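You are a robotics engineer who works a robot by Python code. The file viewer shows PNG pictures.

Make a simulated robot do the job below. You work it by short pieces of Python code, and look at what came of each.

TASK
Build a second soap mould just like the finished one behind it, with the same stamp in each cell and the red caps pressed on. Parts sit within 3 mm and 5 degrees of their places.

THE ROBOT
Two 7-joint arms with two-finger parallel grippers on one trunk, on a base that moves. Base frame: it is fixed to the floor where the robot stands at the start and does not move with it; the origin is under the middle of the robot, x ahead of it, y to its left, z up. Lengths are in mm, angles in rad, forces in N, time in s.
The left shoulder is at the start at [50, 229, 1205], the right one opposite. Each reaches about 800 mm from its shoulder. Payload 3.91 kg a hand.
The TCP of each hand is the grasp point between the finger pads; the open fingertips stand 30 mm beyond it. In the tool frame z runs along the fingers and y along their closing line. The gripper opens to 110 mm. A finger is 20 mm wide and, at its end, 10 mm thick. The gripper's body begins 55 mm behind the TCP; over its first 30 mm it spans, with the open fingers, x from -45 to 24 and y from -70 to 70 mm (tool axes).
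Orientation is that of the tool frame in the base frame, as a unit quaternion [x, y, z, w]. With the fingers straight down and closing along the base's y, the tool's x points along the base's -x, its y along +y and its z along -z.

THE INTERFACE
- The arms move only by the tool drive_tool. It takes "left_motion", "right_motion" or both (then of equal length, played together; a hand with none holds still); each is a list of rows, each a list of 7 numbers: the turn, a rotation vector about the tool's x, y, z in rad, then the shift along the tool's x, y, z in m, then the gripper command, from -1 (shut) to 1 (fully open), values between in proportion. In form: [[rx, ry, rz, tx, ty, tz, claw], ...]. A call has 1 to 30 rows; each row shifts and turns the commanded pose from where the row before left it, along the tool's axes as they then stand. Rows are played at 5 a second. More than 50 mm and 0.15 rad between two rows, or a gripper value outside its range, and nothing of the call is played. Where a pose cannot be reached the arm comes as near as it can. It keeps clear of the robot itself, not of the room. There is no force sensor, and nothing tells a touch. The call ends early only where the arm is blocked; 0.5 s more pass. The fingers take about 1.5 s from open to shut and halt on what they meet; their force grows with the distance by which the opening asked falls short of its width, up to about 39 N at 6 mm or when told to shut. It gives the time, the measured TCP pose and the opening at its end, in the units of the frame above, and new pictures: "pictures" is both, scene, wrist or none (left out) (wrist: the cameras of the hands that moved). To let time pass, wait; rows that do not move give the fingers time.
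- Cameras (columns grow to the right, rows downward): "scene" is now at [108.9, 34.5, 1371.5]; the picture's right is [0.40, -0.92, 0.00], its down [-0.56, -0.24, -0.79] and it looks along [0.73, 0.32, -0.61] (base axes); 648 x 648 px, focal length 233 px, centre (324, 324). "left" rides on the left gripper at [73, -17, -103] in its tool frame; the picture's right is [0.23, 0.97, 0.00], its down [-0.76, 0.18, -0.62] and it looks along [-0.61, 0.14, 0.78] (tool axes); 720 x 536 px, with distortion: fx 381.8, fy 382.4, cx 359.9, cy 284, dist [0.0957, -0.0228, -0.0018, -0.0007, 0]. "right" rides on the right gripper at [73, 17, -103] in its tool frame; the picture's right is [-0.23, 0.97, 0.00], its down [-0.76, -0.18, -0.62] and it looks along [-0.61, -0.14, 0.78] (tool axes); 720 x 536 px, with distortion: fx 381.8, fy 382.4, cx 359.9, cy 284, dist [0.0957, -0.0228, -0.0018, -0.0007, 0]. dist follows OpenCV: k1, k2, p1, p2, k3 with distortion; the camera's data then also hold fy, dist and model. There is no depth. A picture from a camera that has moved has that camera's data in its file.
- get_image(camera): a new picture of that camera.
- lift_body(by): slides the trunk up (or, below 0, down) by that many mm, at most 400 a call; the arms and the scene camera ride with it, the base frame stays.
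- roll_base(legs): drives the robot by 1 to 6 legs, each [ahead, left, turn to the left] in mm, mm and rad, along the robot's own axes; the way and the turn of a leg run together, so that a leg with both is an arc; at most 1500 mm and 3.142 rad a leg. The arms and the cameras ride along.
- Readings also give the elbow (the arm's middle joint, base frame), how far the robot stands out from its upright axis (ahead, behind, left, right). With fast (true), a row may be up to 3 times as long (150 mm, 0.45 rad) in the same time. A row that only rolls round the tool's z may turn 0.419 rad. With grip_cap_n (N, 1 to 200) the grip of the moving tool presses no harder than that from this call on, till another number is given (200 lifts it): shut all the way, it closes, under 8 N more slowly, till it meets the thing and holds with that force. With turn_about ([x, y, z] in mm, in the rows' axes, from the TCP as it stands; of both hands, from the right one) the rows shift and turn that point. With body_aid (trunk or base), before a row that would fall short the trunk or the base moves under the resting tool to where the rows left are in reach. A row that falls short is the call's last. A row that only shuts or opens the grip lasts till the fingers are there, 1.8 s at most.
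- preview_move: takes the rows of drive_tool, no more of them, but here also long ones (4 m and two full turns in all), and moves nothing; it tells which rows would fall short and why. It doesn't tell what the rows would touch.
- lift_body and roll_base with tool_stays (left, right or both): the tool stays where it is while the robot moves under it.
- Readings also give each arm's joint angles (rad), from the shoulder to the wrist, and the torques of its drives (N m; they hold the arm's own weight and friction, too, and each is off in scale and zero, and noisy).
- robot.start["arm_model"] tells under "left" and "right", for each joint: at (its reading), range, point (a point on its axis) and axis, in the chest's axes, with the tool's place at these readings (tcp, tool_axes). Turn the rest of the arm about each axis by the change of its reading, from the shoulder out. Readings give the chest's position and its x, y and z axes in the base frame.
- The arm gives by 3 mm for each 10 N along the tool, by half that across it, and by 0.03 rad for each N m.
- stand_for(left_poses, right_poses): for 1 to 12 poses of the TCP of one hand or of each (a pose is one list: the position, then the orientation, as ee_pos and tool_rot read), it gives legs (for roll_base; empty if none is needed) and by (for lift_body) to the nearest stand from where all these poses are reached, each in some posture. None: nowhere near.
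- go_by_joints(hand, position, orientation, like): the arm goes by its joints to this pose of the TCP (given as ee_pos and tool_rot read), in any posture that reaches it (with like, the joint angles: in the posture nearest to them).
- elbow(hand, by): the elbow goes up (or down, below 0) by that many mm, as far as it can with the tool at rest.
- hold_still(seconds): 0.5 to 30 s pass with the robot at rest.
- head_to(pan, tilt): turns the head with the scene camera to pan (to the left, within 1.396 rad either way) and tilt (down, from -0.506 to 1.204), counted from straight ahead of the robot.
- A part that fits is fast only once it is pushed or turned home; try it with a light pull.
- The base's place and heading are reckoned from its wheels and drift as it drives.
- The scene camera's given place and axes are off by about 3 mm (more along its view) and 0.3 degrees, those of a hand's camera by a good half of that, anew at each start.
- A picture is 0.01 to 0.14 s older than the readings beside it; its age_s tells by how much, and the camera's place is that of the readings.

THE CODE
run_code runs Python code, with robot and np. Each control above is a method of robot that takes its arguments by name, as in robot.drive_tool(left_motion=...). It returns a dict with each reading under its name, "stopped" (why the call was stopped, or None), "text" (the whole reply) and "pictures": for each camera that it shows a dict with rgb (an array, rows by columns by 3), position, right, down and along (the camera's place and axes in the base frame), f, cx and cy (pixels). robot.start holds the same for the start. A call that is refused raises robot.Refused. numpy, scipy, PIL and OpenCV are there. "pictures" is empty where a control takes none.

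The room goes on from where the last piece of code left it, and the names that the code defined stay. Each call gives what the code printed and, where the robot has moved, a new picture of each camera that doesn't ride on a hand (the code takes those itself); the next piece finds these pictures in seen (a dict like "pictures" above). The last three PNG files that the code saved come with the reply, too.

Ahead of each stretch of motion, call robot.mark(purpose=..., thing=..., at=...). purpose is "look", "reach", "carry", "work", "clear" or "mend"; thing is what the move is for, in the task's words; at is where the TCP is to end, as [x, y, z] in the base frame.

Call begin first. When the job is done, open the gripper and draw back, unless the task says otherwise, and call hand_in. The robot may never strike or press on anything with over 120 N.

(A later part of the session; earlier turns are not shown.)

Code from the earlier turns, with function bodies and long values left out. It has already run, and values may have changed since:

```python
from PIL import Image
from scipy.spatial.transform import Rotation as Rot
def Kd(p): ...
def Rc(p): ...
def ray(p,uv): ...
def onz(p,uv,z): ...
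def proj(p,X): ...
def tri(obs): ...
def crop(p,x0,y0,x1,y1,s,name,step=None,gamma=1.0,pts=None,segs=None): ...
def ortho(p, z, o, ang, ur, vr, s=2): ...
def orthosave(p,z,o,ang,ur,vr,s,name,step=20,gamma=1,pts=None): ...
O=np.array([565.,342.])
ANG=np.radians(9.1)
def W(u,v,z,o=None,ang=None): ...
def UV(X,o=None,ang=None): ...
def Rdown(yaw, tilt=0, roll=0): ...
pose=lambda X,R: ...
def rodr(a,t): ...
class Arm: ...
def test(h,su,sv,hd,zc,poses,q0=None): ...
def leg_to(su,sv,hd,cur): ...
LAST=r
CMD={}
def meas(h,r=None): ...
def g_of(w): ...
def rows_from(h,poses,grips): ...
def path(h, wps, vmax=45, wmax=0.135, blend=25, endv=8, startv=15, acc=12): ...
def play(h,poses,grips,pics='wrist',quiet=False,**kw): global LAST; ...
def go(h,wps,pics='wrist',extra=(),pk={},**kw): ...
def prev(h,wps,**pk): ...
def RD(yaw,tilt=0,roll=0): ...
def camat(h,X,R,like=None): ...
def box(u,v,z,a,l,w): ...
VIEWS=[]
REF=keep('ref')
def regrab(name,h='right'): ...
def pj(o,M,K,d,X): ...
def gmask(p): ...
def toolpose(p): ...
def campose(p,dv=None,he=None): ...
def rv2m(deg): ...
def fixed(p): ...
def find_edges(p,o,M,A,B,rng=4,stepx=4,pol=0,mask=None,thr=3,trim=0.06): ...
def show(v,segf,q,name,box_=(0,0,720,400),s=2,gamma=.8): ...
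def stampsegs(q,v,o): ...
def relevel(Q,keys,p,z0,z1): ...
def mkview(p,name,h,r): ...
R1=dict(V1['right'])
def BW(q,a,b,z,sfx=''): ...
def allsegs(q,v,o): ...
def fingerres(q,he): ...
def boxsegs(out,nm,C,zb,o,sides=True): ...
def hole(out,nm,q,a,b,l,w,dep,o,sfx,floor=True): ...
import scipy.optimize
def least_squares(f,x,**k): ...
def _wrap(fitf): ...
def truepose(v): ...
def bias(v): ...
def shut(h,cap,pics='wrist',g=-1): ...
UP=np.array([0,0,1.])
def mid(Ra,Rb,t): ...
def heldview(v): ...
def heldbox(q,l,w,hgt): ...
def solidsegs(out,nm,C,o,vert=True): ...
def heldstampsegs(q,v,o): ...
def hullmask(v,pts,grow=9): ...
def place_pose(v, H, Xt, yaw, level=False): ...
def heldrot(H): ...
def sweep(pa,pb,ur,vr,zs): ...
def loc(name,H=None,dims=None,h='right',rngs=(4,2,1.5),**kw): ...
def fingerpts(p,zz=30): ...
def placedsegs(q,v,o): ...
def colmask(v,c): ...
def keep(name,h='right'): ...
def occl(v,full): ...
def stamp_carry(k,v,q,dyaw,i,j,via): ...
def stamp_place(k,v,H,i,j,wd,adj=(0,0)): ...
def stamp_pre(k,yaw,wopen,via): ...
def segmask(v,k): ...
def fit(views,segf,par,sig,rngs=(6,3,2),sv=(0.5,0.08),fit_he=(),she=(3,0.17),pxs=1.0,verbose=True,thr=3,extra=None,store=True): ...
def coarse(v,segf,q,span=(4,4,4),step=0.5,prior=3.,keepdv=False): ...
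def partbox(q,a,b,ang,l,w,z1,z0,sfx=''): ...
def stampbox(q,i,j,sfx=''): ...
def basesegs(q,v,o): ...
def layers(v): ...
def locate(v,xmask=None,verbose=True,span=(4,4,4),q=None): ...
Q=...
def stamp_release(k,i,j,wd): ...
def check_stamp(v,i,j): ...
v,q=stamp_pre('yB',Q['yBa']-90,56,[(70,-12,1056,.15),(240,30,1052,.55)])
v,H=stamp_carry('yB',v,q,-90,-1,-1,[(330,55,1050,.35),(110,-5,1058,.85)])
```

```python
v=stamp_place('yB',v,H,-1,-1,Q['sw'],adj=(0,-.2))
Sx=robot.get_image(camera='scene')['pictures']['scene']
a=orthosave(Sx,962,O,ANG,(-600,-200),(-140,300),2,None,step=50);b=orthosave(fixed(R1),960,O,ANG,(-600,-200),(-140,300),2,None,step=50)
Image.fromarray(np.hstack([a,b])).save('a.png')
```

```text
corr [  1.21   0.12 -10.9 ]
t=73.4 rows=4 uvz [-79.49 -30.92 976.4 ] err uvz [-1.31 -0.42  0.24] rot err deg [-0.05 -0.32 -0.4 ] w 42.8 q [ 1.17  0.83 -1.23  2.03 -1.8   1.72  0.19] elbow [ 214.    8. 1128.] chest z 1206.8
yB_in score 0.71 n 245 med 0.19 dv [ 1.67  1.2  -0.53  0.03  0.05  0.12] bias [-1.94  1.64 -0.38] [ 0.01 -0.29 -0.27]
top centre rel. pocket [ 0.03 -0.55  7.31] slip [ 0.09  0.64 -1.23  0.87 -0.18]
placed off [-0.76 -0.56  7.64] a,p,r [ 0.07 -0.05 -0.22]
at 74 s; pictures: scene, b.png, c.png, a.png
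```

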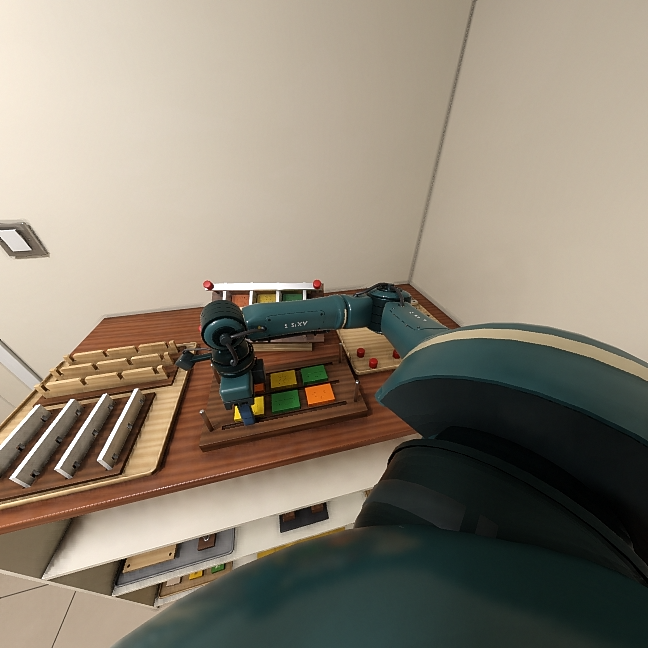

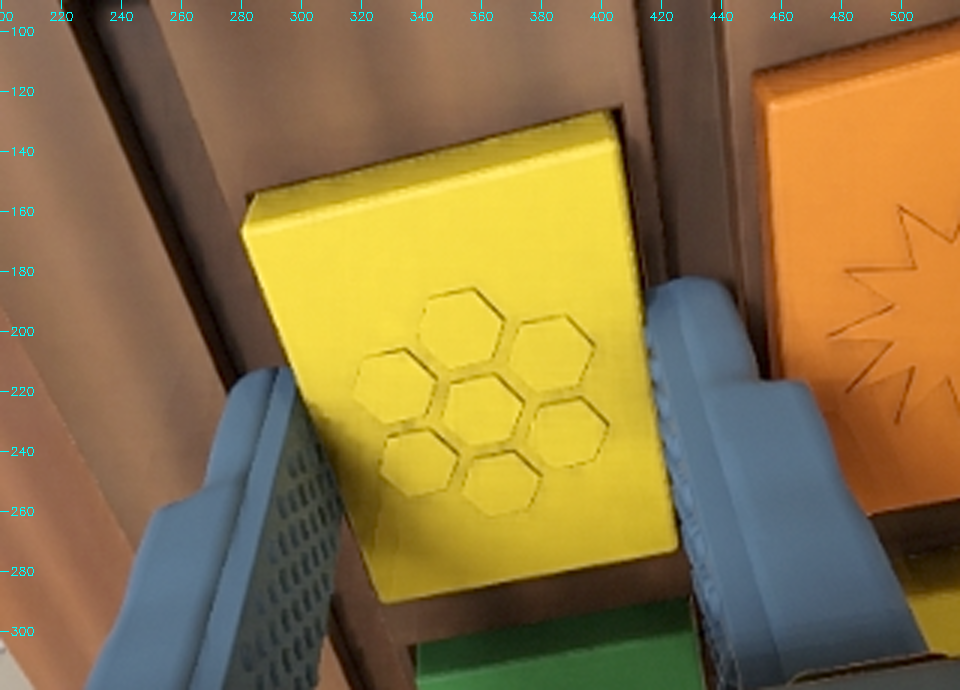

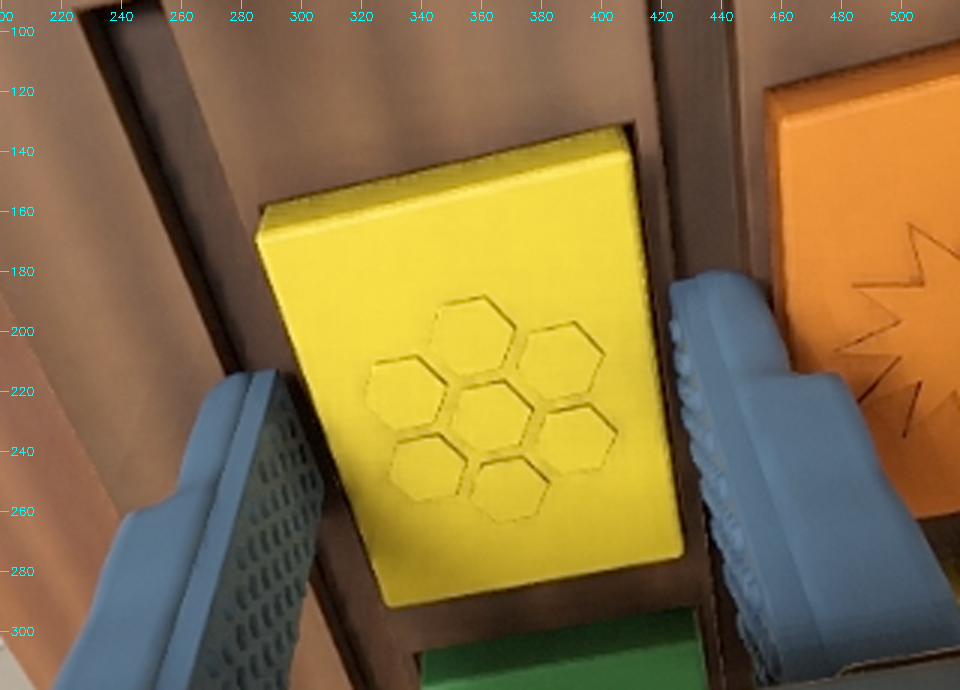

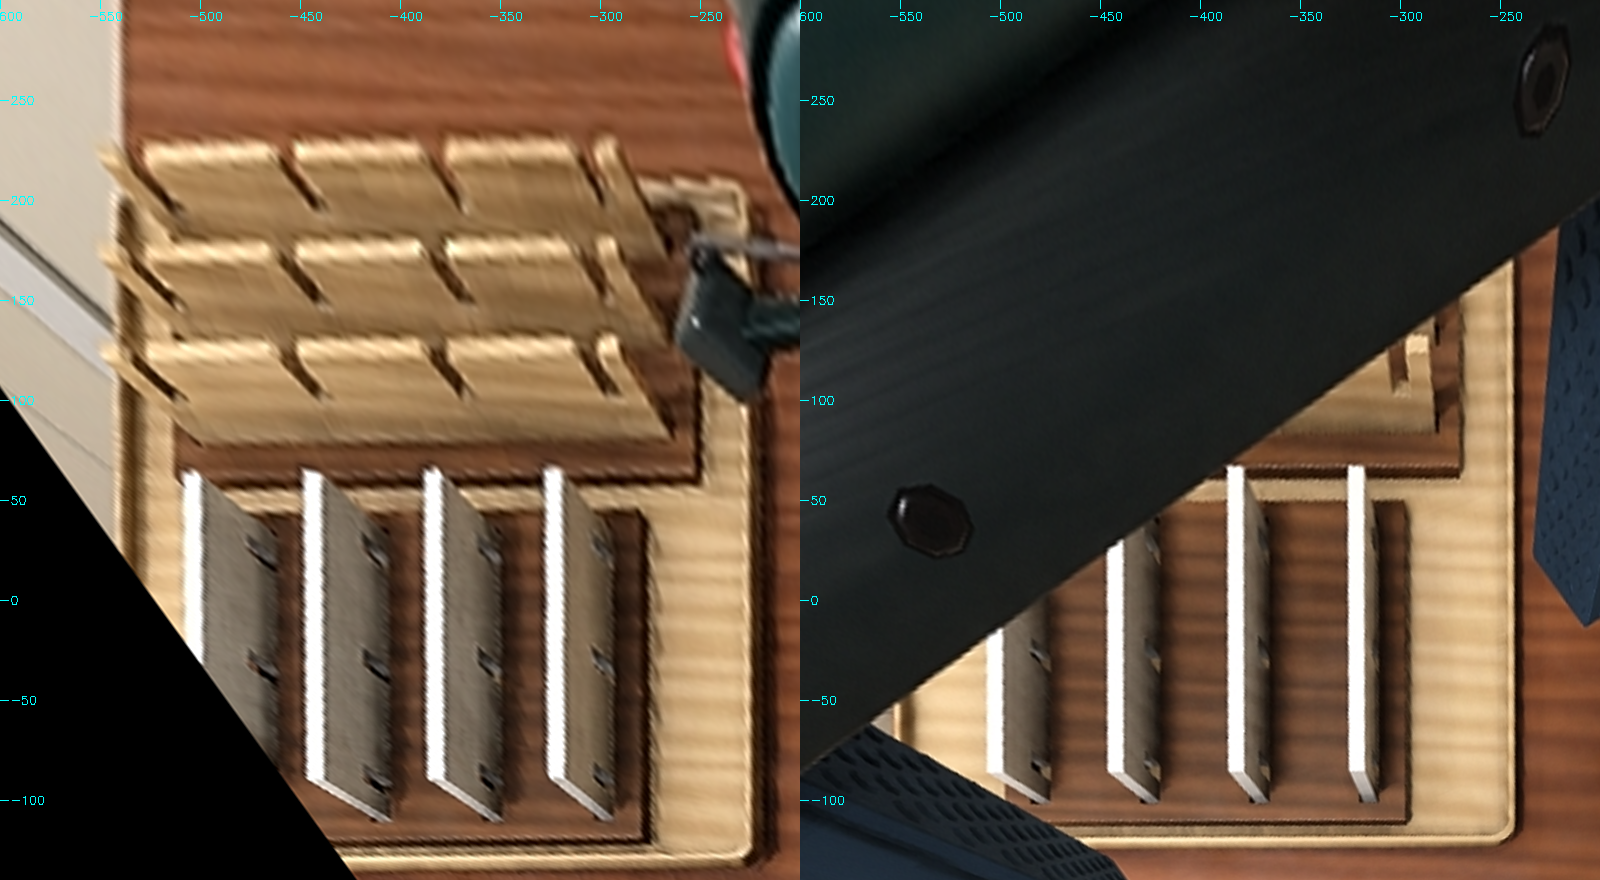

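```python
Vn={p['name']:p for p in VIEWS}
print('torso dot',UV(tri([(fixed(Vn['oB_hov']),(4,212.5)),(fixed(Vn['gB_hov']),(56,268.5)),(fixed(Vn['yB_hov']),(100.5,313.5))])[0]))
print(LAST['stands out'],UV(LAST['robot x, y, heading'][:2]+[0]))
ps=[('w3',-412,212,990,-90),('g3',-6,62,1000,-90),('w1',-412,118,990,-90),('g1',-6,-58,1000,-90),('g1hi',-6,-58,1080,-90),('c1',-322,-10,980,0),('t4',105,2,1005,0),('t4hi',105,2,1080,0),('c4',-503,-10,980,0),('t1',-117,2,1005,0)]
for st in [(-320,-465,36,1207),(-260,-465,42,1207),(-230,-462,50,1207)]:
    print(st);test('right',*st,ps,q0=np.array(LAST['right_joint angles']))
```

```text
torso dot [ 109.84 -415.68  712.69]
[482.0, 295.0, 570.0, 511.0] [   6.01 -461.36    0.  ]
(-320, -465, 36, 1207)
w3       yaw  -90 err   0.0 mg 0.52 [ 1.57  0.64 -1.67  0.95 -1.51  1.49 -0.63] elbow uvz [-182.   20. 1204.]
g3       yaw  -90 err   0.0 mg 0.57 [ 1.14  2.   -1.36  1.91 -1.46  1.34 -1.03] elbow uvz [ 128. -198. 1257.]
w1       yaw  -90 err   0.0 mg 0.54 [ 1.6   0.8  -1.7   1.48 -1.54  1.46 -0.27] elbow uvz [-130.   19. 1211.]
g1       yaw  -90 err   0.0 mg 0.20 [ 1.19  2.35 -1.49  2.32 -1.5   1.25 -0.98] elbow uvz [ 136. -305. 1285.]
g1hi     yaw  -90 err   0.0 mg 0.18 [ 1.31  2.38 -1.24  2.29 -1.33  1.56 -1.  ] elbow uvz [ 139. -321. 1267.]
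c1       yaw    0 err   0.0 mg 0.36 [ 1.49  1.17 -1.62  2.16 -1.66  1.49 -1.52] elbow uvz [ -22.  -14. 1195.]
t4       yaw    0 err   0.0 mg 0.06 [ 1.31  2.28 -1.54  1.86 -1.46  1.36 -2.95] elbow uvz [ 143. -290. 1255.]
t4hi     yaw    0 err   0.0 mg 0.05 [ 1.31  2.3  -1.31  1.84 -1.39  1.59 -2.95] elbow uvz [ 142. -296. 1262.]
c4       yaw    0 err   0.0 mg 0.59 [ 1.61  0.55 -1.74  1.66 -1.55  1.42 -1.41] elbow uvz [-207.   18. 1215.]
t1       yaw    0 err   0.0 mg 0.25 [ 1.2   1.9  -1.32  2.26 -1.55  1.41 -2.14] elbow uvz [ 122. -174. 1241.]
(-260, -465, 42, 1207)
w3       yaw  -90 err   0.0 mg 0.52 [ 1.56  0.64 -1.66  0.9  -1.52  1.49 -0.58] elbow uvz [-172.   32. 1203.]
g3       yaw  -90 err   0.0 mg 0.49 [ 1.13  2.07 -1.38  2.03 -1.47  1.31 -0.88] elbow uvz [ 164. -174. 1266.]
w1       yaw  -90 err   0.0 mg 0.54 [ 1.6   0.79 -1.7   1.42 -1.54  1.47 -0.21] elbow uvz [-124.   36. 1210.]
g1       yaw  -90 err   0.0 mg 0.07 [ 1.2   2.41 -1.51  2.44 -1.54  1.24 -0.8 ] elbow uvz [ 177. -276. 1287.]
g1hi     yaw  -90 err   0.0 mg 0.10 [ 1.4   2.43 -1.24  2.42 -1.32  1.62 -0.82] elbow uvz [ 184. -291. 1252.]
c1       yaw    0 err   0.0 mg 0.39 [ 1.53  1.12 -1.65  2.12 -1.65  1.48 -1.4 ] elbow uvz [ -24.   20. 1199.]
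t4       yaw    0 err   0.0 mg 0.16 [ 1.28  2.4  -1.56  2.02 -1.45  1.31 -2.81] elbow uvz [ 181. -279. 1269.]
t4hi     yaw    0 err   0.0 mg 0.15 [ 1.39  2.42 -1.33  2.   -1.4   1.62 -2.81] elbow uvz [ 184. -287. 1252.]
c4       yaw    0 err   0.0 mg 0.58 [ 1.61  0.52 -1.74  1.55 -1.54  1.42 -1.39] elbow uvz [-208.   24. 1213.]
t1       yaw    0 err   0.0 mg 0.18 [ 1.2   1.9  -1.32  2.33 -1.56  1.41 -1.96] elbow uvz [ 149. -130. 1241.]
(-230, -462, 50, 1207)
w3       yaw  -90 err   0.0 mg 0.52 [ 1.56  0.82 -1.65  1.03 -1.53  1.49 -0.49] elbow uvz [-157.   54. 1203.]
g3       yaw  -90 err   0.0 mg 0.31 [ 1.16  2.25 -1.46  2.1  -1.45  1.25 -0.85] elbow uvz [ 167. -166. 1281.]
w1       yaw  -90 err   0.0 mg 0.53 [ 1.58  0.94 -1.67  1.5  -1.56  1.48 -0.14] elbow uvz [-119.   56. 1207.]
g1       yaw  -90 err  19.1 mg 0.00 [ 1.1   2.57 -1.56  2.51 -1.52  1.11 -0.8 ] elbow uvz [ 168. -255. 1321.]
g1hi     yaw  -90 err   7.0 mg 0.00 [ 1.61  2.57 -1.29  2.48 -1.35  1.78 -0.78] elbow uvz [ 189. -273. 1204.]
c1       yaw    0 err   0.0 mg 0.34 [ 1.51  1.24 -1.64  2.18 -1.66  1.48 -1.33] elbow uvz [ -27.   42. 1199.]
t4       yaw    0 err  19.6 mg 0.00 [ 1.15  2.57 -1.62  2.09 -1.38  1.17 -2.83] elbow uvz [ 173. -259. 1307.]
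t4hi     yaw    0 err  17.4 mg 0.00 [ 1.56  2.57 -1.35  2.06 -1.46  1.75 -2.79] elbow uvz [ 189. -273. 1213.]
c4       yaw    0 err   0.0 mg 0.58 [ 1.61  0.64 -1.74  1.59 -1.54  1.42 -1.32] elbow uvz [-210.   43. 1213.]
t1       yaw    0 err   0.0 mg 0.11 [ 1.15  2.07 -1.34  2.41 -1.54  1.33 -1.92] elbow uvz [ 151. -116. 1265.]
at 74 s; pictures: none, as the robot has not moved
```

```python
X0,Ra=CMD['right']
robot.mark(purpose='clear',thing='yellow stamp',at=W(-95,20,1100).tolist())
go('right',[(X0+45*UP,Ra,None),(W(-95,20,1100),Ra,g_of(60))],pics='none')
v=keep('allstamps');locate(v);show(v,basesegs,Q,'a.png')
def roll(su,sv,hd):
    global LAST
    before={h:meas(h) for h in('left','right')};c0=LAST['robot x, y, heading']
    lg=leg_to(su,sv,hd,c0);print('leg',lg)
    r=robot.roll_base(legs=[lg]);LAST=r;c1=r['robot x, y, heading'];print(r['stopped'],r['time_s'],UV([c1[0],c1[1],0]),np.degrees(c1[2]-ANG),r['stands out'])
    for h in('left','right'): CMD[h]=meas(h);print(h,UV(CMD[h][0]))
    return r
robot.mark(purpose='reach',thing='long wooden divider',at=W(-412,118,985).tolist())
r=roll(-300,-466,34.5)
v=keep('racks');Image.fromarray(v['rgb']).save('b.png')
```

```text
t=75.5 rows=6 uvz [ -95.7    20.29 1098.3 ] err uvz [-0.7   0.29 -1.7 ] rot err deg [ 0.17 -0.06  0.01] w 60.3 q [ 1.55  0.79 -1.3   1.8  -1.52  1.82  0.06] elbow [ 195.   21. 1215.] chest z 1213.3
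allstamps score 0.8 n 532 med 0.13 dv [ 0.92  1.42 -0.9  -0.08  0.01  0.14] bias [-2.38  1.33 -2.01] [ 0.1  -0.03  0.19]
leg [172.55289157815673, 252.76993794603837, -0.0240364461304724]
None 78.7 [-307.41 -469.39    0.  ] 34.731271327507976 [533.0, 295.0, 572.0, 504.0]
left [-877.79 -429.58 1228.7 ]
right [-399.6    14.08 1098.9 ]
at 79 s; pictures: scene, a.png, b.png
```

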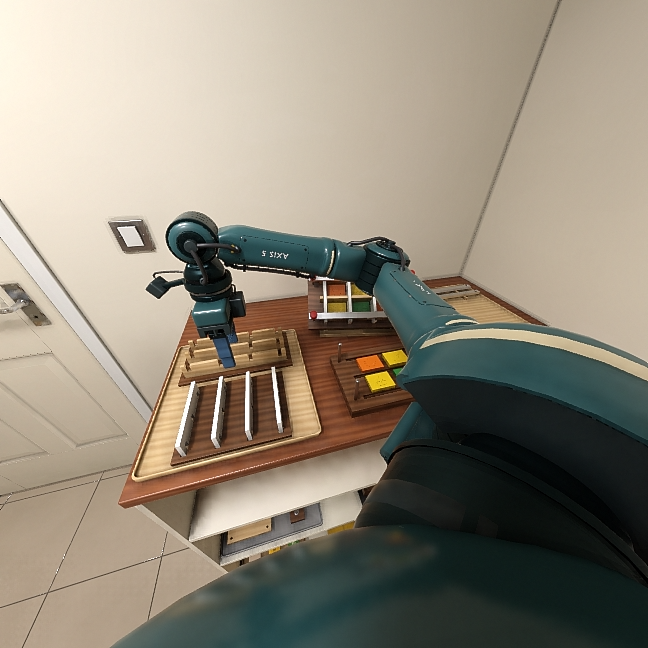

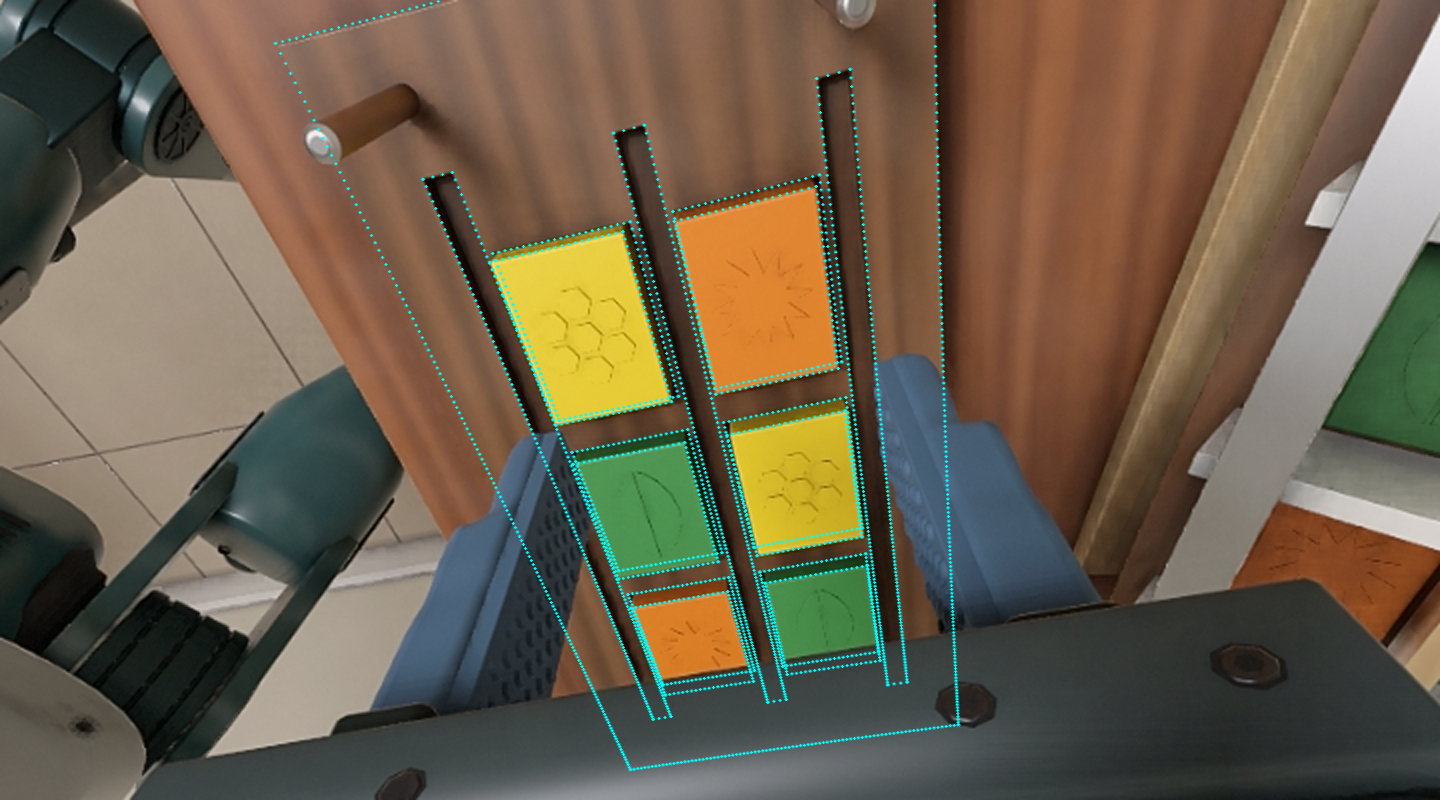

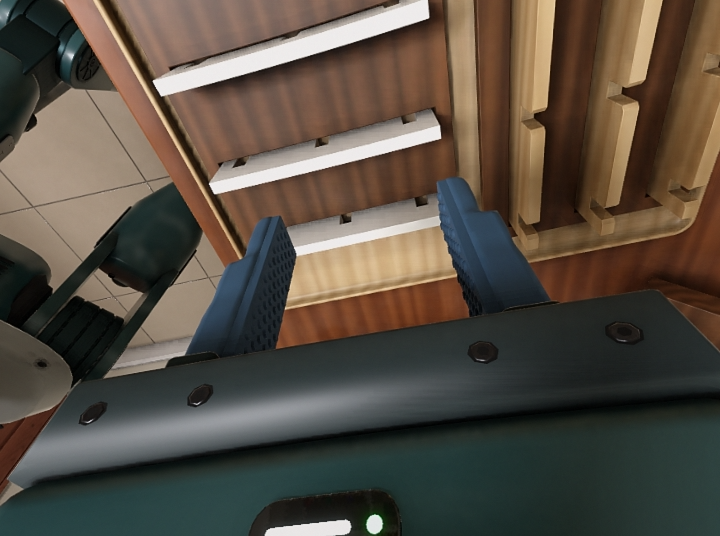

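```python
RK1=v
r=go('right',[(W(-414,118,1058),RD(-90),g_of(30))],pics='none')
RK2=v=keep('racks2');crop(v,0,0,720,400,2,'a.png')
a=orthosave(fixed(RK1),968,O,ANG,(-500,-240),(80,250),4,None,step=10);b=orthosave(fixed(RK2),968,O,ANG,(-500,-240),(80,250),4,None,step=10)
Image.fromarray(np.vstack([a,b])).save('b.png')
```

```text
t=80.1 rows=5 uvz [-413.77  120.36 1058.8 ] err uvz [0.23 2.36 0.8 ] rot err deg [-0.11  0.4  -0.02] w 29.8 q [ 1.58  0.7  -1.43  1.36 -1.59  1.72 -0.31] elbow [-139.   11. 1209.] chest z 1201.5
at 80 s; pictures: scene, a.png, b.png
```

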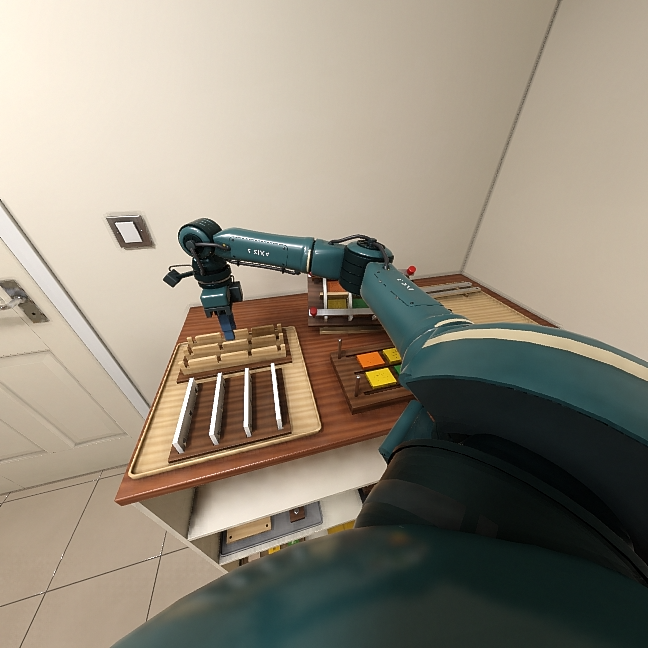

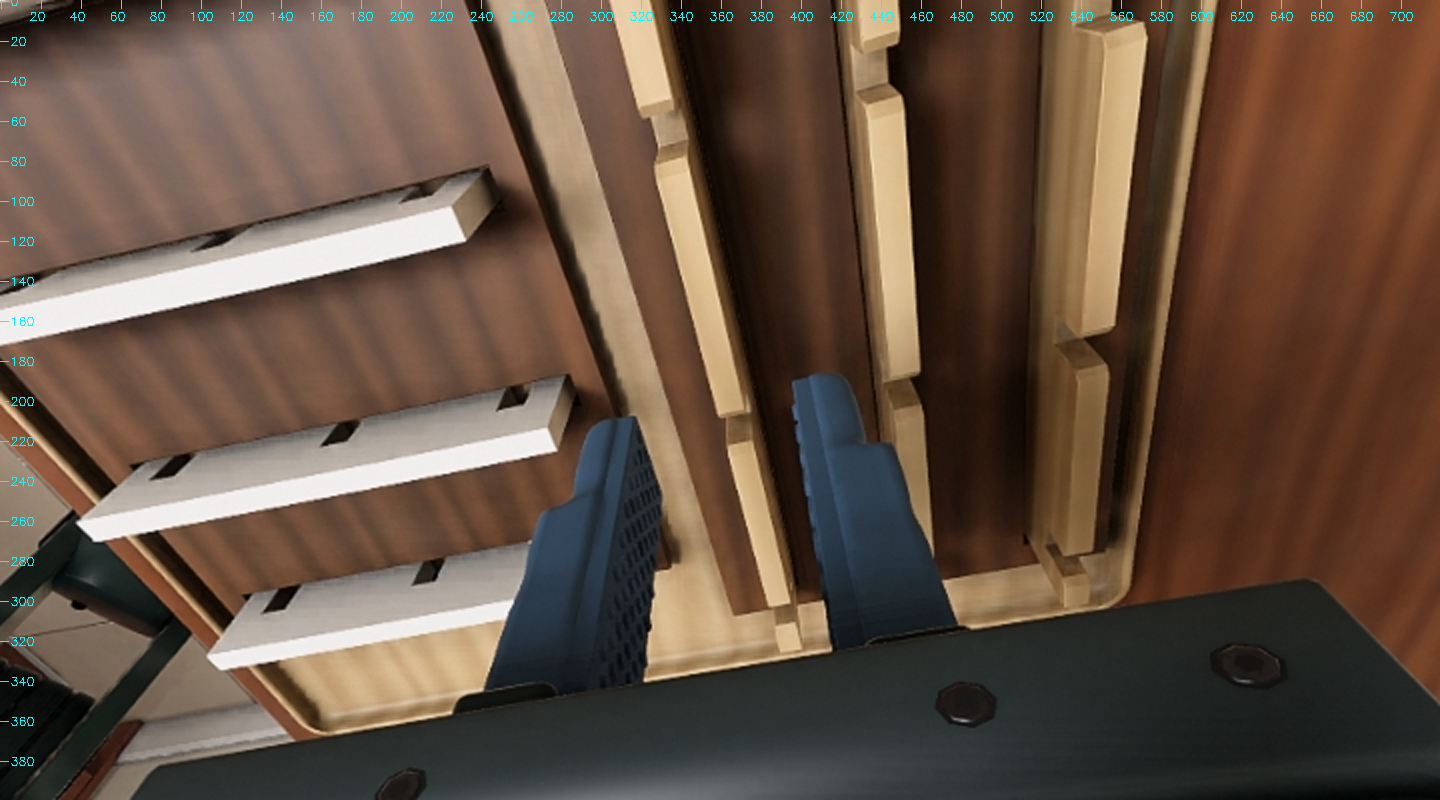

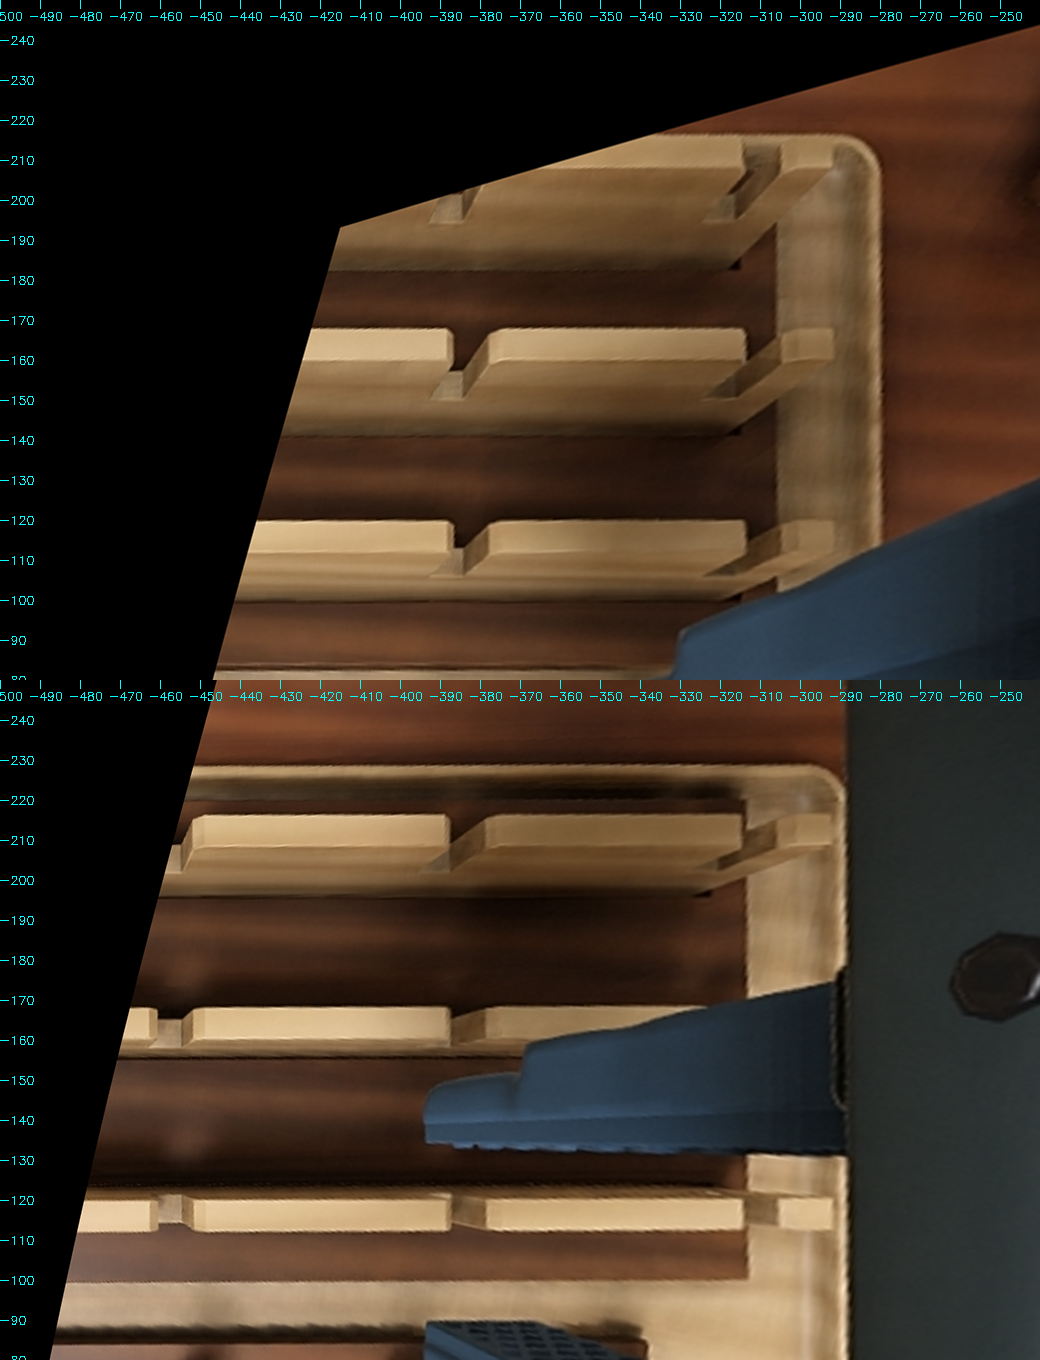

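```python
def woodlocal(q):
    L2=q['wl']/2;t=q['wt']/2;op=q['wo']/2;ns=[-111,-37,37,111];xs=[-L2]+[a for n in ns for a in(n-op,n+op)]+[L2];out={}
    for i in range(5):
        a,b=xs[2*i],xs[2*i+1];C=np.array([[a,-t,0],[b,-t,0],[b,t,0],[a,t,0.]])
        for j in range(4): out['f%d%d'%(i,j)]=(C[j],C[(j+1)%4])
    return out
def xf(loc,c,R,nm,out):
    for k,e in loc.items(): out[nm+k]=(W(*(c+R@e[0])),W(*(c+R@e[1])))+tuple(e[2:])
def eul(a,p=0,r=0): return Rot.from_euler('zyx',[a,r,p],degrees=True).as_matrix()
def crosslocal(q):
    L2=q['cl']/2;t=q['ct']/2;C=np.array([[-t,-L2,0],[t,-L2,0],[t,L2,0],[-t,L2,0.]])
    return {'f%d'%j:(C[j],C[(j+1)%4],-1) for j in range(4)}
def racksegs(q,v,o):
    out={}
    for k in v.get('woods',[]): xf(woodlocal(q),np.array([q[k+'u'],q[k+'v'],q['wz']]),eul(q[k+'a']),k,out)
    for k in v.get('whites',[]): xf(crosslocal(q),np.array([q[k+'u'],q[k+'v'],q['cz']]),eul(q[k+'a']),k,out)
    return out
for z in (958,960,962): print(z,UV(onz(fixed(RK2),[(226,103),(232.5,121),(273,213.5),(277.5,224.5),(38.5,261),(46.5,271)],z)).round(1).tolist(),'\n',UV(onz(fixed(RK1),[(428.5,18),(441,138),(438.5,124),(209,181),(214,194),(153,80),(161,96)],z)).round(1).tolist())
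Q.update(wl=253.6,wt=8,wo=13,wz=968,cl=153,ct=8,cz=961)
for k,vv in(('w1',116.4),('w2',164.3),('w3',212.4)): Q.update({k+'u':-418.8,k+'v':vv,k+'a':0})
RK1['woods']=RK2['woods']=['w1','w2','w3']
Q=fit([RK1,RK2],racksegs,Q,{**{k+s:2 for k in('w1','w2','w3') for s in 'uva'},'wl':2,'wt':1,'wo':2,'wz':2},rngs=(3,2,1.5),sv=(.7,.08))
show(RK2,racksegs,Q,'a.png',(290,0,600,340),4)
```

```text
958 [[-451.6, 60.7, 958.0], [-443.4, 60.1, 958.0], [-390.6, 60.5, 958.0], [-383.0, 60.4, 958.0], [-389.6, -94.0, 958.0], [-381.8, -95.0, 958.0]] 
 [[-443.7, 62.1, 958.0], [-382.9, 62.5, 958.0], [-391.5, 61.9, 958.0], [-391.7, -90.5, 958.0], [-382.6, -91.8, 958.0], [-451.5, -91.3, 958.0], [-443.5, -91.7, 958.0]]
960 [[-452.0, 61.4, 960.0], [-443.9, 60.8, 960.0], [-391.6, 61.2, 960.0], [-384.1, 61.1, 960.0], [-390.6, -91.7, 960.0], [-382.9, -92.7, 960.0]] 
 [[-444.0, 61.8, 960.0], [-383.7, 62.3, 960.0], [-392.2, 61.7, 960.0], [-392.4, -89.5, 960.0], [-383.3, -90.8, 960.0], [-451.7, -90.3, 960.0], [-443.7, -90.7, 960.0]]
962 [[-452.3, 62.2, 962.0], [-444.3, 61.6, 962.0], [-392.5, 62.0, 962.0], [-385.1, 61.9, 962.0], [-391.5, -89.5, 962.0], [-383.9, -90.5, 962.0]] 
 [[-444.2, 61.6, 962.0], [-384.4, 62.1, 962.0], [-392.8, 61.4, 962.0], [-393.0, -88.5, 962.0], [-384.0, -89.8, 962.0], [-451.8, -89.3, 962.0], [-444.0, -89.7, 962.0]]
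w1u=-418.55±0.50 w1v=116.11±0.47 w1a=0.16±0.08 w2u=-418.70±0.49 w2v=164.15±0.48 w2a=0.09±0.09 w3u=-418.87±0.53 w3v=212.16±0.52 w3a=0.12±0.09 wl=253.19±0.83 wt=7.93±0.05 wo=13.93±0.15 wz=968.24±0.63
   racks 246 med 0.10 dv [ 0.2   0.22  0.05  0.01 -0.01  0.02]
   racks2 344 med 0.08 dv [-0.12 -0.18 -0.08 -0.01 -0.   -0.02]
at 80 s; pictures: a.png
```

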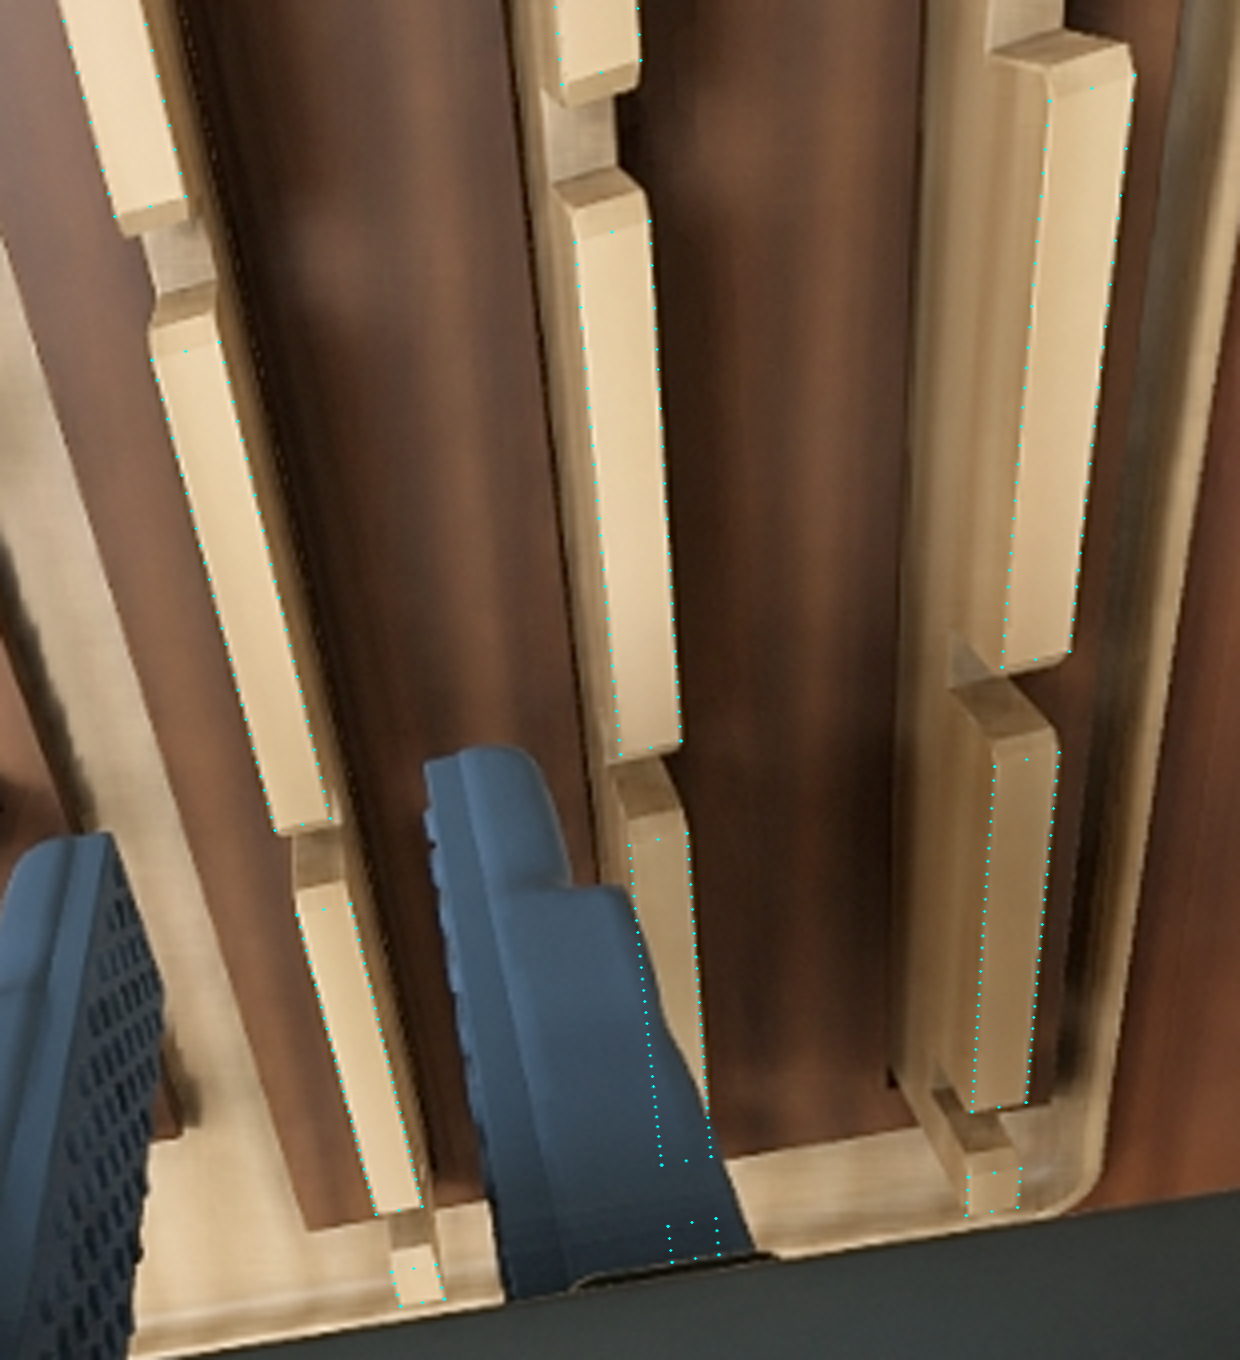

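```python
for k,u in(('c1',-327.5),('c2',-387.8),('c3',-448),('c4',-508)): Q.update({k+'u':u,k+'v':-14.2,k+'a':0.2})
Q.update(cz=960.8,cl=151.6)
RK1['whites']=['c1','c2','c3'];RK2['whites']=['c1','c2','c3']
Q=fit([RK1,RK2],racksegs,Q,{**{k+s:2 for k in('c1','c2','c3') for s in 'uva'},'cl':2,'ct':1,'cz':2},rngs=(3,2,1.5),sv=(.7,.08))
dX,dR=bias(RK2);print(UV(W(0,0,0)+dX),np.degrees(dR.as_rotvec()))
k='w1';Rg=dR.inv()*RD(Q[k+'a']-90);Xg=W(Q[k+'u'],Q[k+'v'],Q['wz']+10)-dX
robot.mark(purpose='reach',thing='long wooden divider',at=Xg.tolist())
go('right',[(Xg+40*UP,Rg,g_of(26)),(Xg,Rg,None,14)],pics='none',pk=dict(endv=5))
v=keep('w1_at');v['woods']=['w1','w2'];v['sv']=(1.5,.15);print(coarse(v,racksegs,Q));fit([v],racksegs,Q,{},rngs=(2.5,1.5))
X,R=truepose(v);print('TCP rel',UV(X)-[Q[k+'u'],Q[k+'v'],Q['wz']],np.degrees((R*RD(Q[k+'a']-90).inv()).as_rotvec()));show(v,racksegs,Q,'a.png')
```

```text
c1u=-328.52±0.41 c1v=-13.50±0.78 c1a=0.16±0.15 c2u=-388.35±0.27 c2v=-13.75±0.34 c2a=0.16±0.07 c3u=-448.26±0.15 c3v=-13.96±0.32 c3a=0.16±0.06 cl=151.77±0.45 ct=7.96±0.05 cz=962.18±0.55
   racks 572 med 0.07 dv [0.2  0.22 0.17 0.02 0.01 0.03]
   racks2 638 med 0.07 dv [-0.15 -0.18 -0.11 -0.01 -0.02 -0.02]
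[0.73 1.9  0.97] [-0.19  0.29 -0.06]
t=81.8 rows=6 uvz [-420.42  116.76  977.  ] err uvz [-1.14  2.56 -0.27] rot err deg [-0.16 -0.04  0.17] w 26.7 q [ 1.44  0.69 -1.47  1.38 -1.68  1.56 -0.3 ] elbow [-139.   10. 1171.] chest z 1201.5
(array([0. , 0.5, 0. ]), 0.84)

   w1_at 262 med 0.17 dv [0.21 0.47 0.1  0.11 0.03 0.03]
TCP rel [-1.93  0.2   9.53] [ 0.29 -0.32  0.21]
at 82 s; pictures: scene, a.png
```

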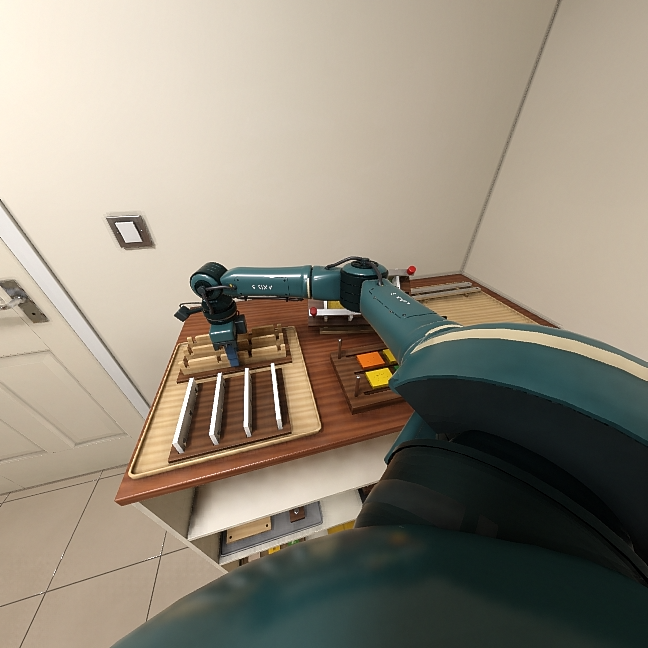

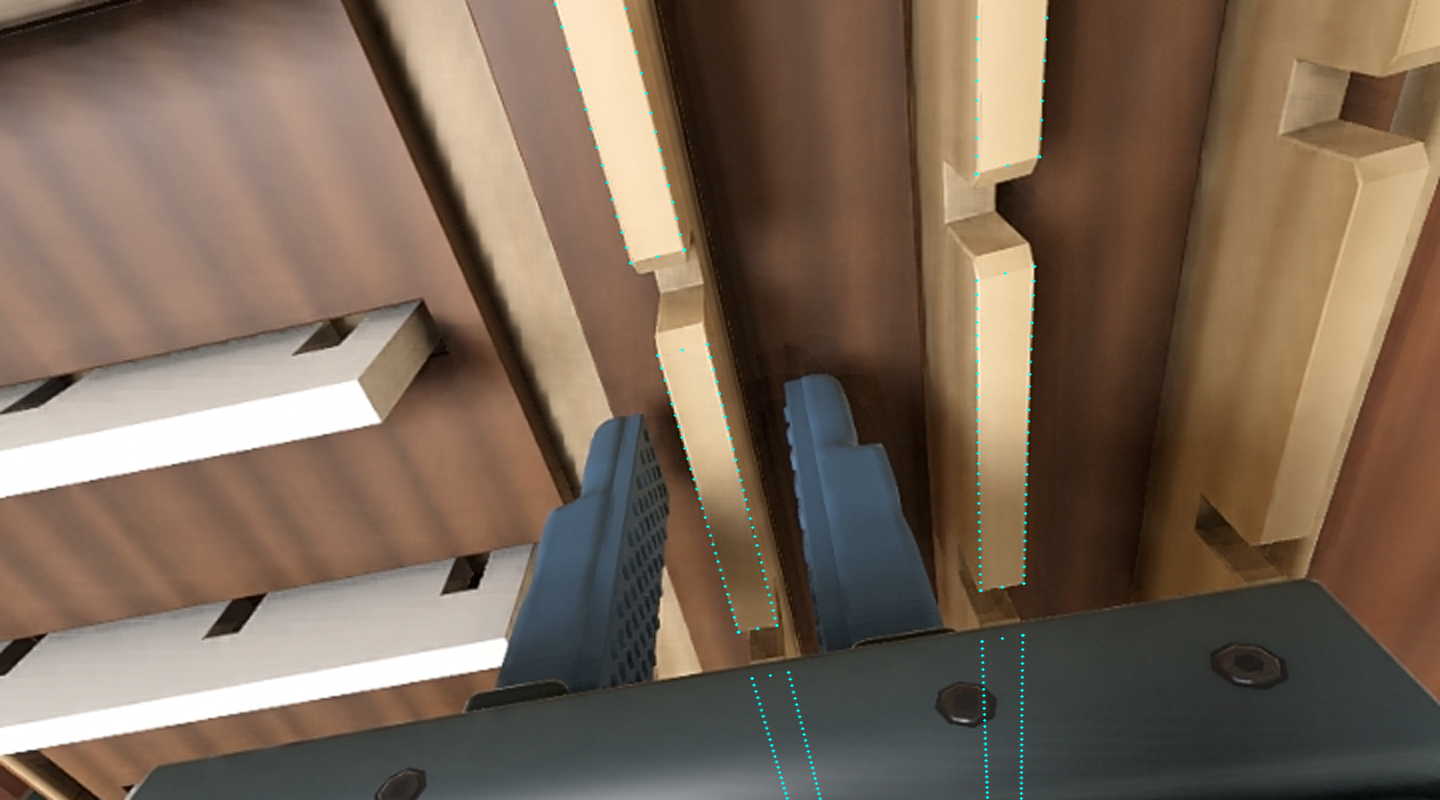

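```python
# drift of the wheel reckoning, from the white dividers seen before and after the slide
Rr1=dict(R1);Rr1.pop('obs',None);Rr1['whites']=['c1','c2','c3','c4'];Rr1['sv']=(1e-3,1e-4)
q0=dict(Q)
for k in('c1','c2','c3','c4'): q0[k+'u']+=6.3;q0[k+'v']+=3;
q0=fit([Rr1],racksegs,q0,{k+s:3 for k in('c1','c2','c3','c4') for s in 'uva'},rngs=(5,3,2))
# finished mould
def refsegs(q,v,o):
    R=eul(q['ra'])@eul(0,q['rp'],q['rr']);c=np.array([q['ru'],q['rv'],q['rz']]);loc={}
    def rect(n,a,b,l,w,z,which=(0,1,2,3)):
        C=np.array([[a+x*l/2,b+y*w/2,z] for x,y in[(-1,-1),(1,-1),(1,1),(-1,1)]])
        for j in which: loc[n+str(j)]=(C[j],C[(j+1)%4])
    for i in(-1,0,1):
        for j in(-1,1): rect('s%d%d'%(i,j),i*74,j*30,q['sl'],q['sw'],7.6)
    for a in(-74,0,74): rect('w%d'%a,a,0,60,8,q['hw'],(0,2))
    for a in(-111,-37,37,111): rect('c%d'%a,a,0,8,96,q['hc'],(1,3))
    for b in(-60,60): rect('r%d'%b,0,b,260,q['rw'],q['hb'],(0,2))
    rect('x',0,0,330,176,0,(1,3))
    out={};xf(loc,c,R,'z',out);return out
Kr,dr=Kd(REF);f=fixed(REF);cv=lambda x,y:(589-(x+.5)/3.5+.5,319-(y+.5)/3.5+.5)
img=np.array([cv(398,458),cv(655,400),cv(692,607),cv(415,672),cv(712,683),cv(748,928),cv(1043,604),cv(1105,835),cv(826,908),cv(968,333),cv(1020,532),cv(22,543)])
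a,b=28.85,21.8
obj=np.array([(-a,30+b),(a,30+b),(a,30-b),(-a,30-b),(a,-30+b),(a,-30-b),(74+a,-30+b),(74+a,-30-b),(74-a,-30-b),(74+a,30+b),(74+a,30-b),(-74-a,30+b)]);obj=np.c_[obj,np.full(len(obj),7.6)]
def rr(x): return (proj(f,[W(*(x[:3]+eul(x[3])@eul(0,x[4],x[5])@p)) for p in obj])-img).ravel()
s=scipy.optimize.least_squares(rr,[-28,248,1008,-12,43,0]);print(s.x,np.abs(s.fun).max())
qr={**Q,**dict(zip(('ru','rv','rz','ra','rp','rr'),s.x)),'hw':38,'hc':38,'hb':50,'rw':17}
Rf=dict(REF);Rf['sv']=(1e-3,1e-4);Rf['tp']=truepose(REF);Rf['dv']=np.zeros(6)
show(Rf,refsegs,qr,'a.png',(130,0,720,290),2.6)
```

```text
c1u=-321.47±0.14 c1v=-10.81±0.59 c1a=0.16±0.19 c2u=-381.29±0.16 c2v=-11.03±0.82 c2a=0.12±0.24 c3u=-441.11±0.30 c3v=-11.32±0.97 c3a=0.10±0.45 c4u=-501.00±0.98 c4v=-11.82±1.03 c4a=0.19±1.14
   R1 180 med 0.03 dv [ 0.  0.  0.  0. -0.  0.]
[ -29.72  246.81 1006.26  -11.99   42.63   -0.08] 1.41464952571215
at 82 s; pictures: a.png
```

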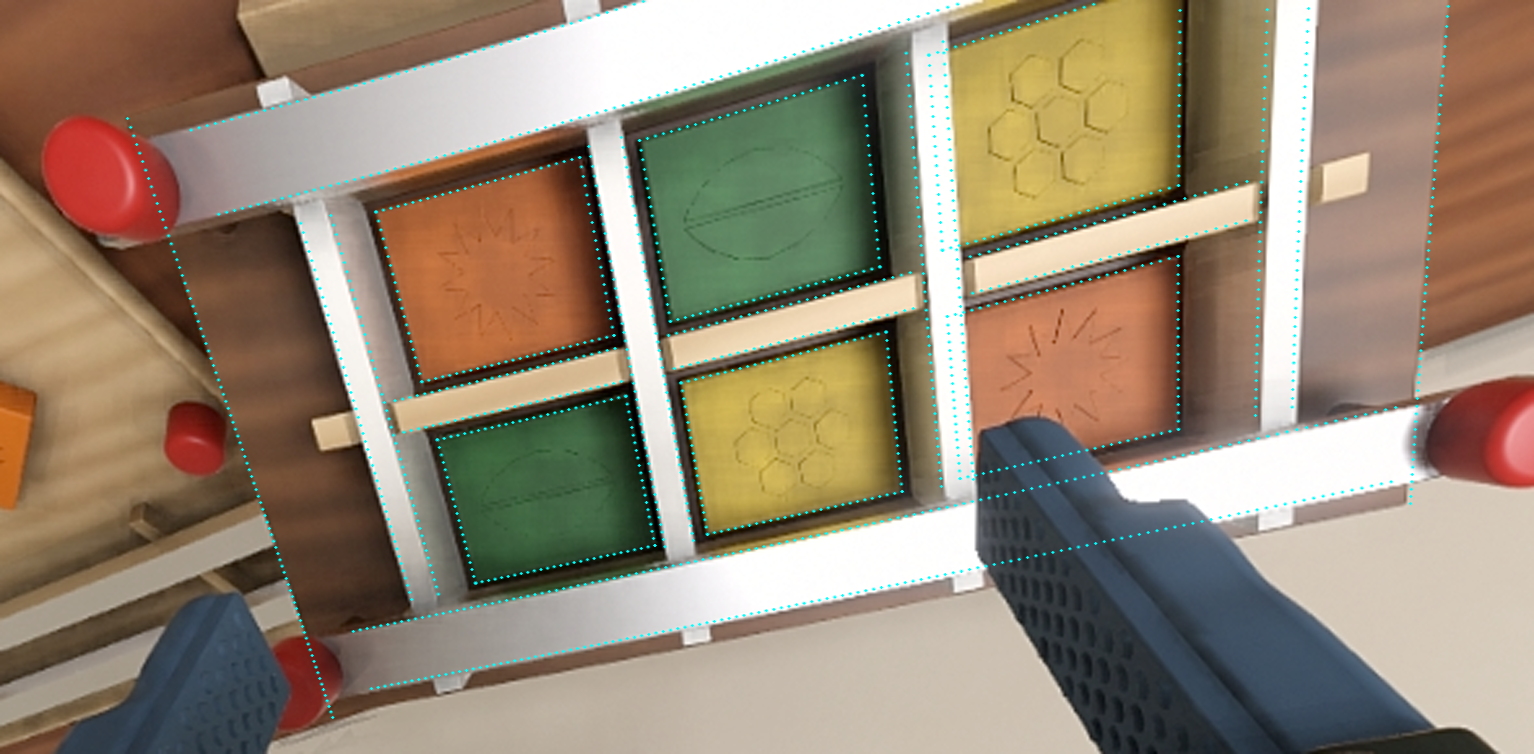

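```python
qr=fit([Rf],refsegs,qr,{**{k:3 for k in('ru','rv','rz','ra','rp','rr')},'hw':5,'hc':5,'hb':5,'rw':2},rngs=(3,2,1.5))
dU=np.mean([Q[k+'u']-q0[k+'u'] for k in('c1','c2','c3')]);dV=np.mean([Q[k+'v']-q0[k+'v'] for k in('c1','c2','c3')]);print('drift',dU,dV)
Q['c4u']=q0['c4u']+dU;Q['c4v']=q0['c4v']+dV+.3;Q['c4a']=.16
QS1=dict(Q)
Q['bu1'],Q['bv1'],Q['ba1']=Q['bu'],Q['bv'],Q['ba']
for p in VIEWS+[R1]:
    if p.get('base')=='': p['base']='1'
Q['bu']+=dU;Q['bv']+=dV;Q['bz']=942.4
```

```text
ru=-29.78±0.04 rv=247.05±0.10 rz=1006.16±0.11 ra=-12.17±0.03 rp=42.08±0.09 rr=-0.17±0.05 hw=37.78±2.89 hc=41.11±0.17 hb=51.02±0.28 rw=17.52±0.10
   ref 1071 med 0.15 dv [-0. -0.  0. -0. -0.  0.]
drift -7.087660659025232 -2.6799505363402454
at 82 s; pictures: none, as the robot has not moved
```

```python
def wood_carry(j,via,zh=72):
    r=shut('right',200,'none');assert 5<r['right_width']<9
    X0,Ra=CMD['right'];Rp=RD(Q['ba']-90)*(RD(0).inv()*RD(0));Xp=BW(Q,0,j*60,0)-BIAS[0];Rp=BIAS[1].inv()*Rp
    robot.mark(purpose='carry',thing='long wooden divider',at=(Xp+50*UP).tolist())
    wps=[(X0+14*UP,Ra,None,12),(X0+75*UP,Ra,None,35)]+[(W(*p),Rp,None) for p in via]+[(Xp+140*UP,Rp,None),(Xp+zh*UP,Rp,None,18)]
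    go('right',wps,pics='none',pk=dict(blend=28,endv=5,startv=6))
    return keep('w%d_hov'%j)
BIAS=(W(-.5,2.2,0)-W(0,0,0),Rot.identity())
v=wood_carry(1,[(-370,75,1080)])
crop(v,0,0,720,400,2,'a.png')
```

```text
t=82.5 rows=1 uvz [-420.44  116.66  976.9 ] err uvz [-1.16  2.46 -0.37] rot err deg [-0.16 -0.04  0.17] w 7.1 q [ 1.44  0.69 -1.47  1.38 -1.68  1.56 -0.3 ] elbow [-139.   10. 1171.] chest z 1201.5
t=86.7 rows=19 uvz [ -12.79   57.34 1014.1 ] err uvz [ 0.63  0.49 -0.3 ] rot err deg [-0.07 -0.09  0.12] w 7.1 q [ 1.46  1.9  -1.48  1.92 -1.54  1.54 -0.96] elbow [ 144. -199. 1213.] chest z 1202.5
at 87 s; pictures: scene, a.png
```

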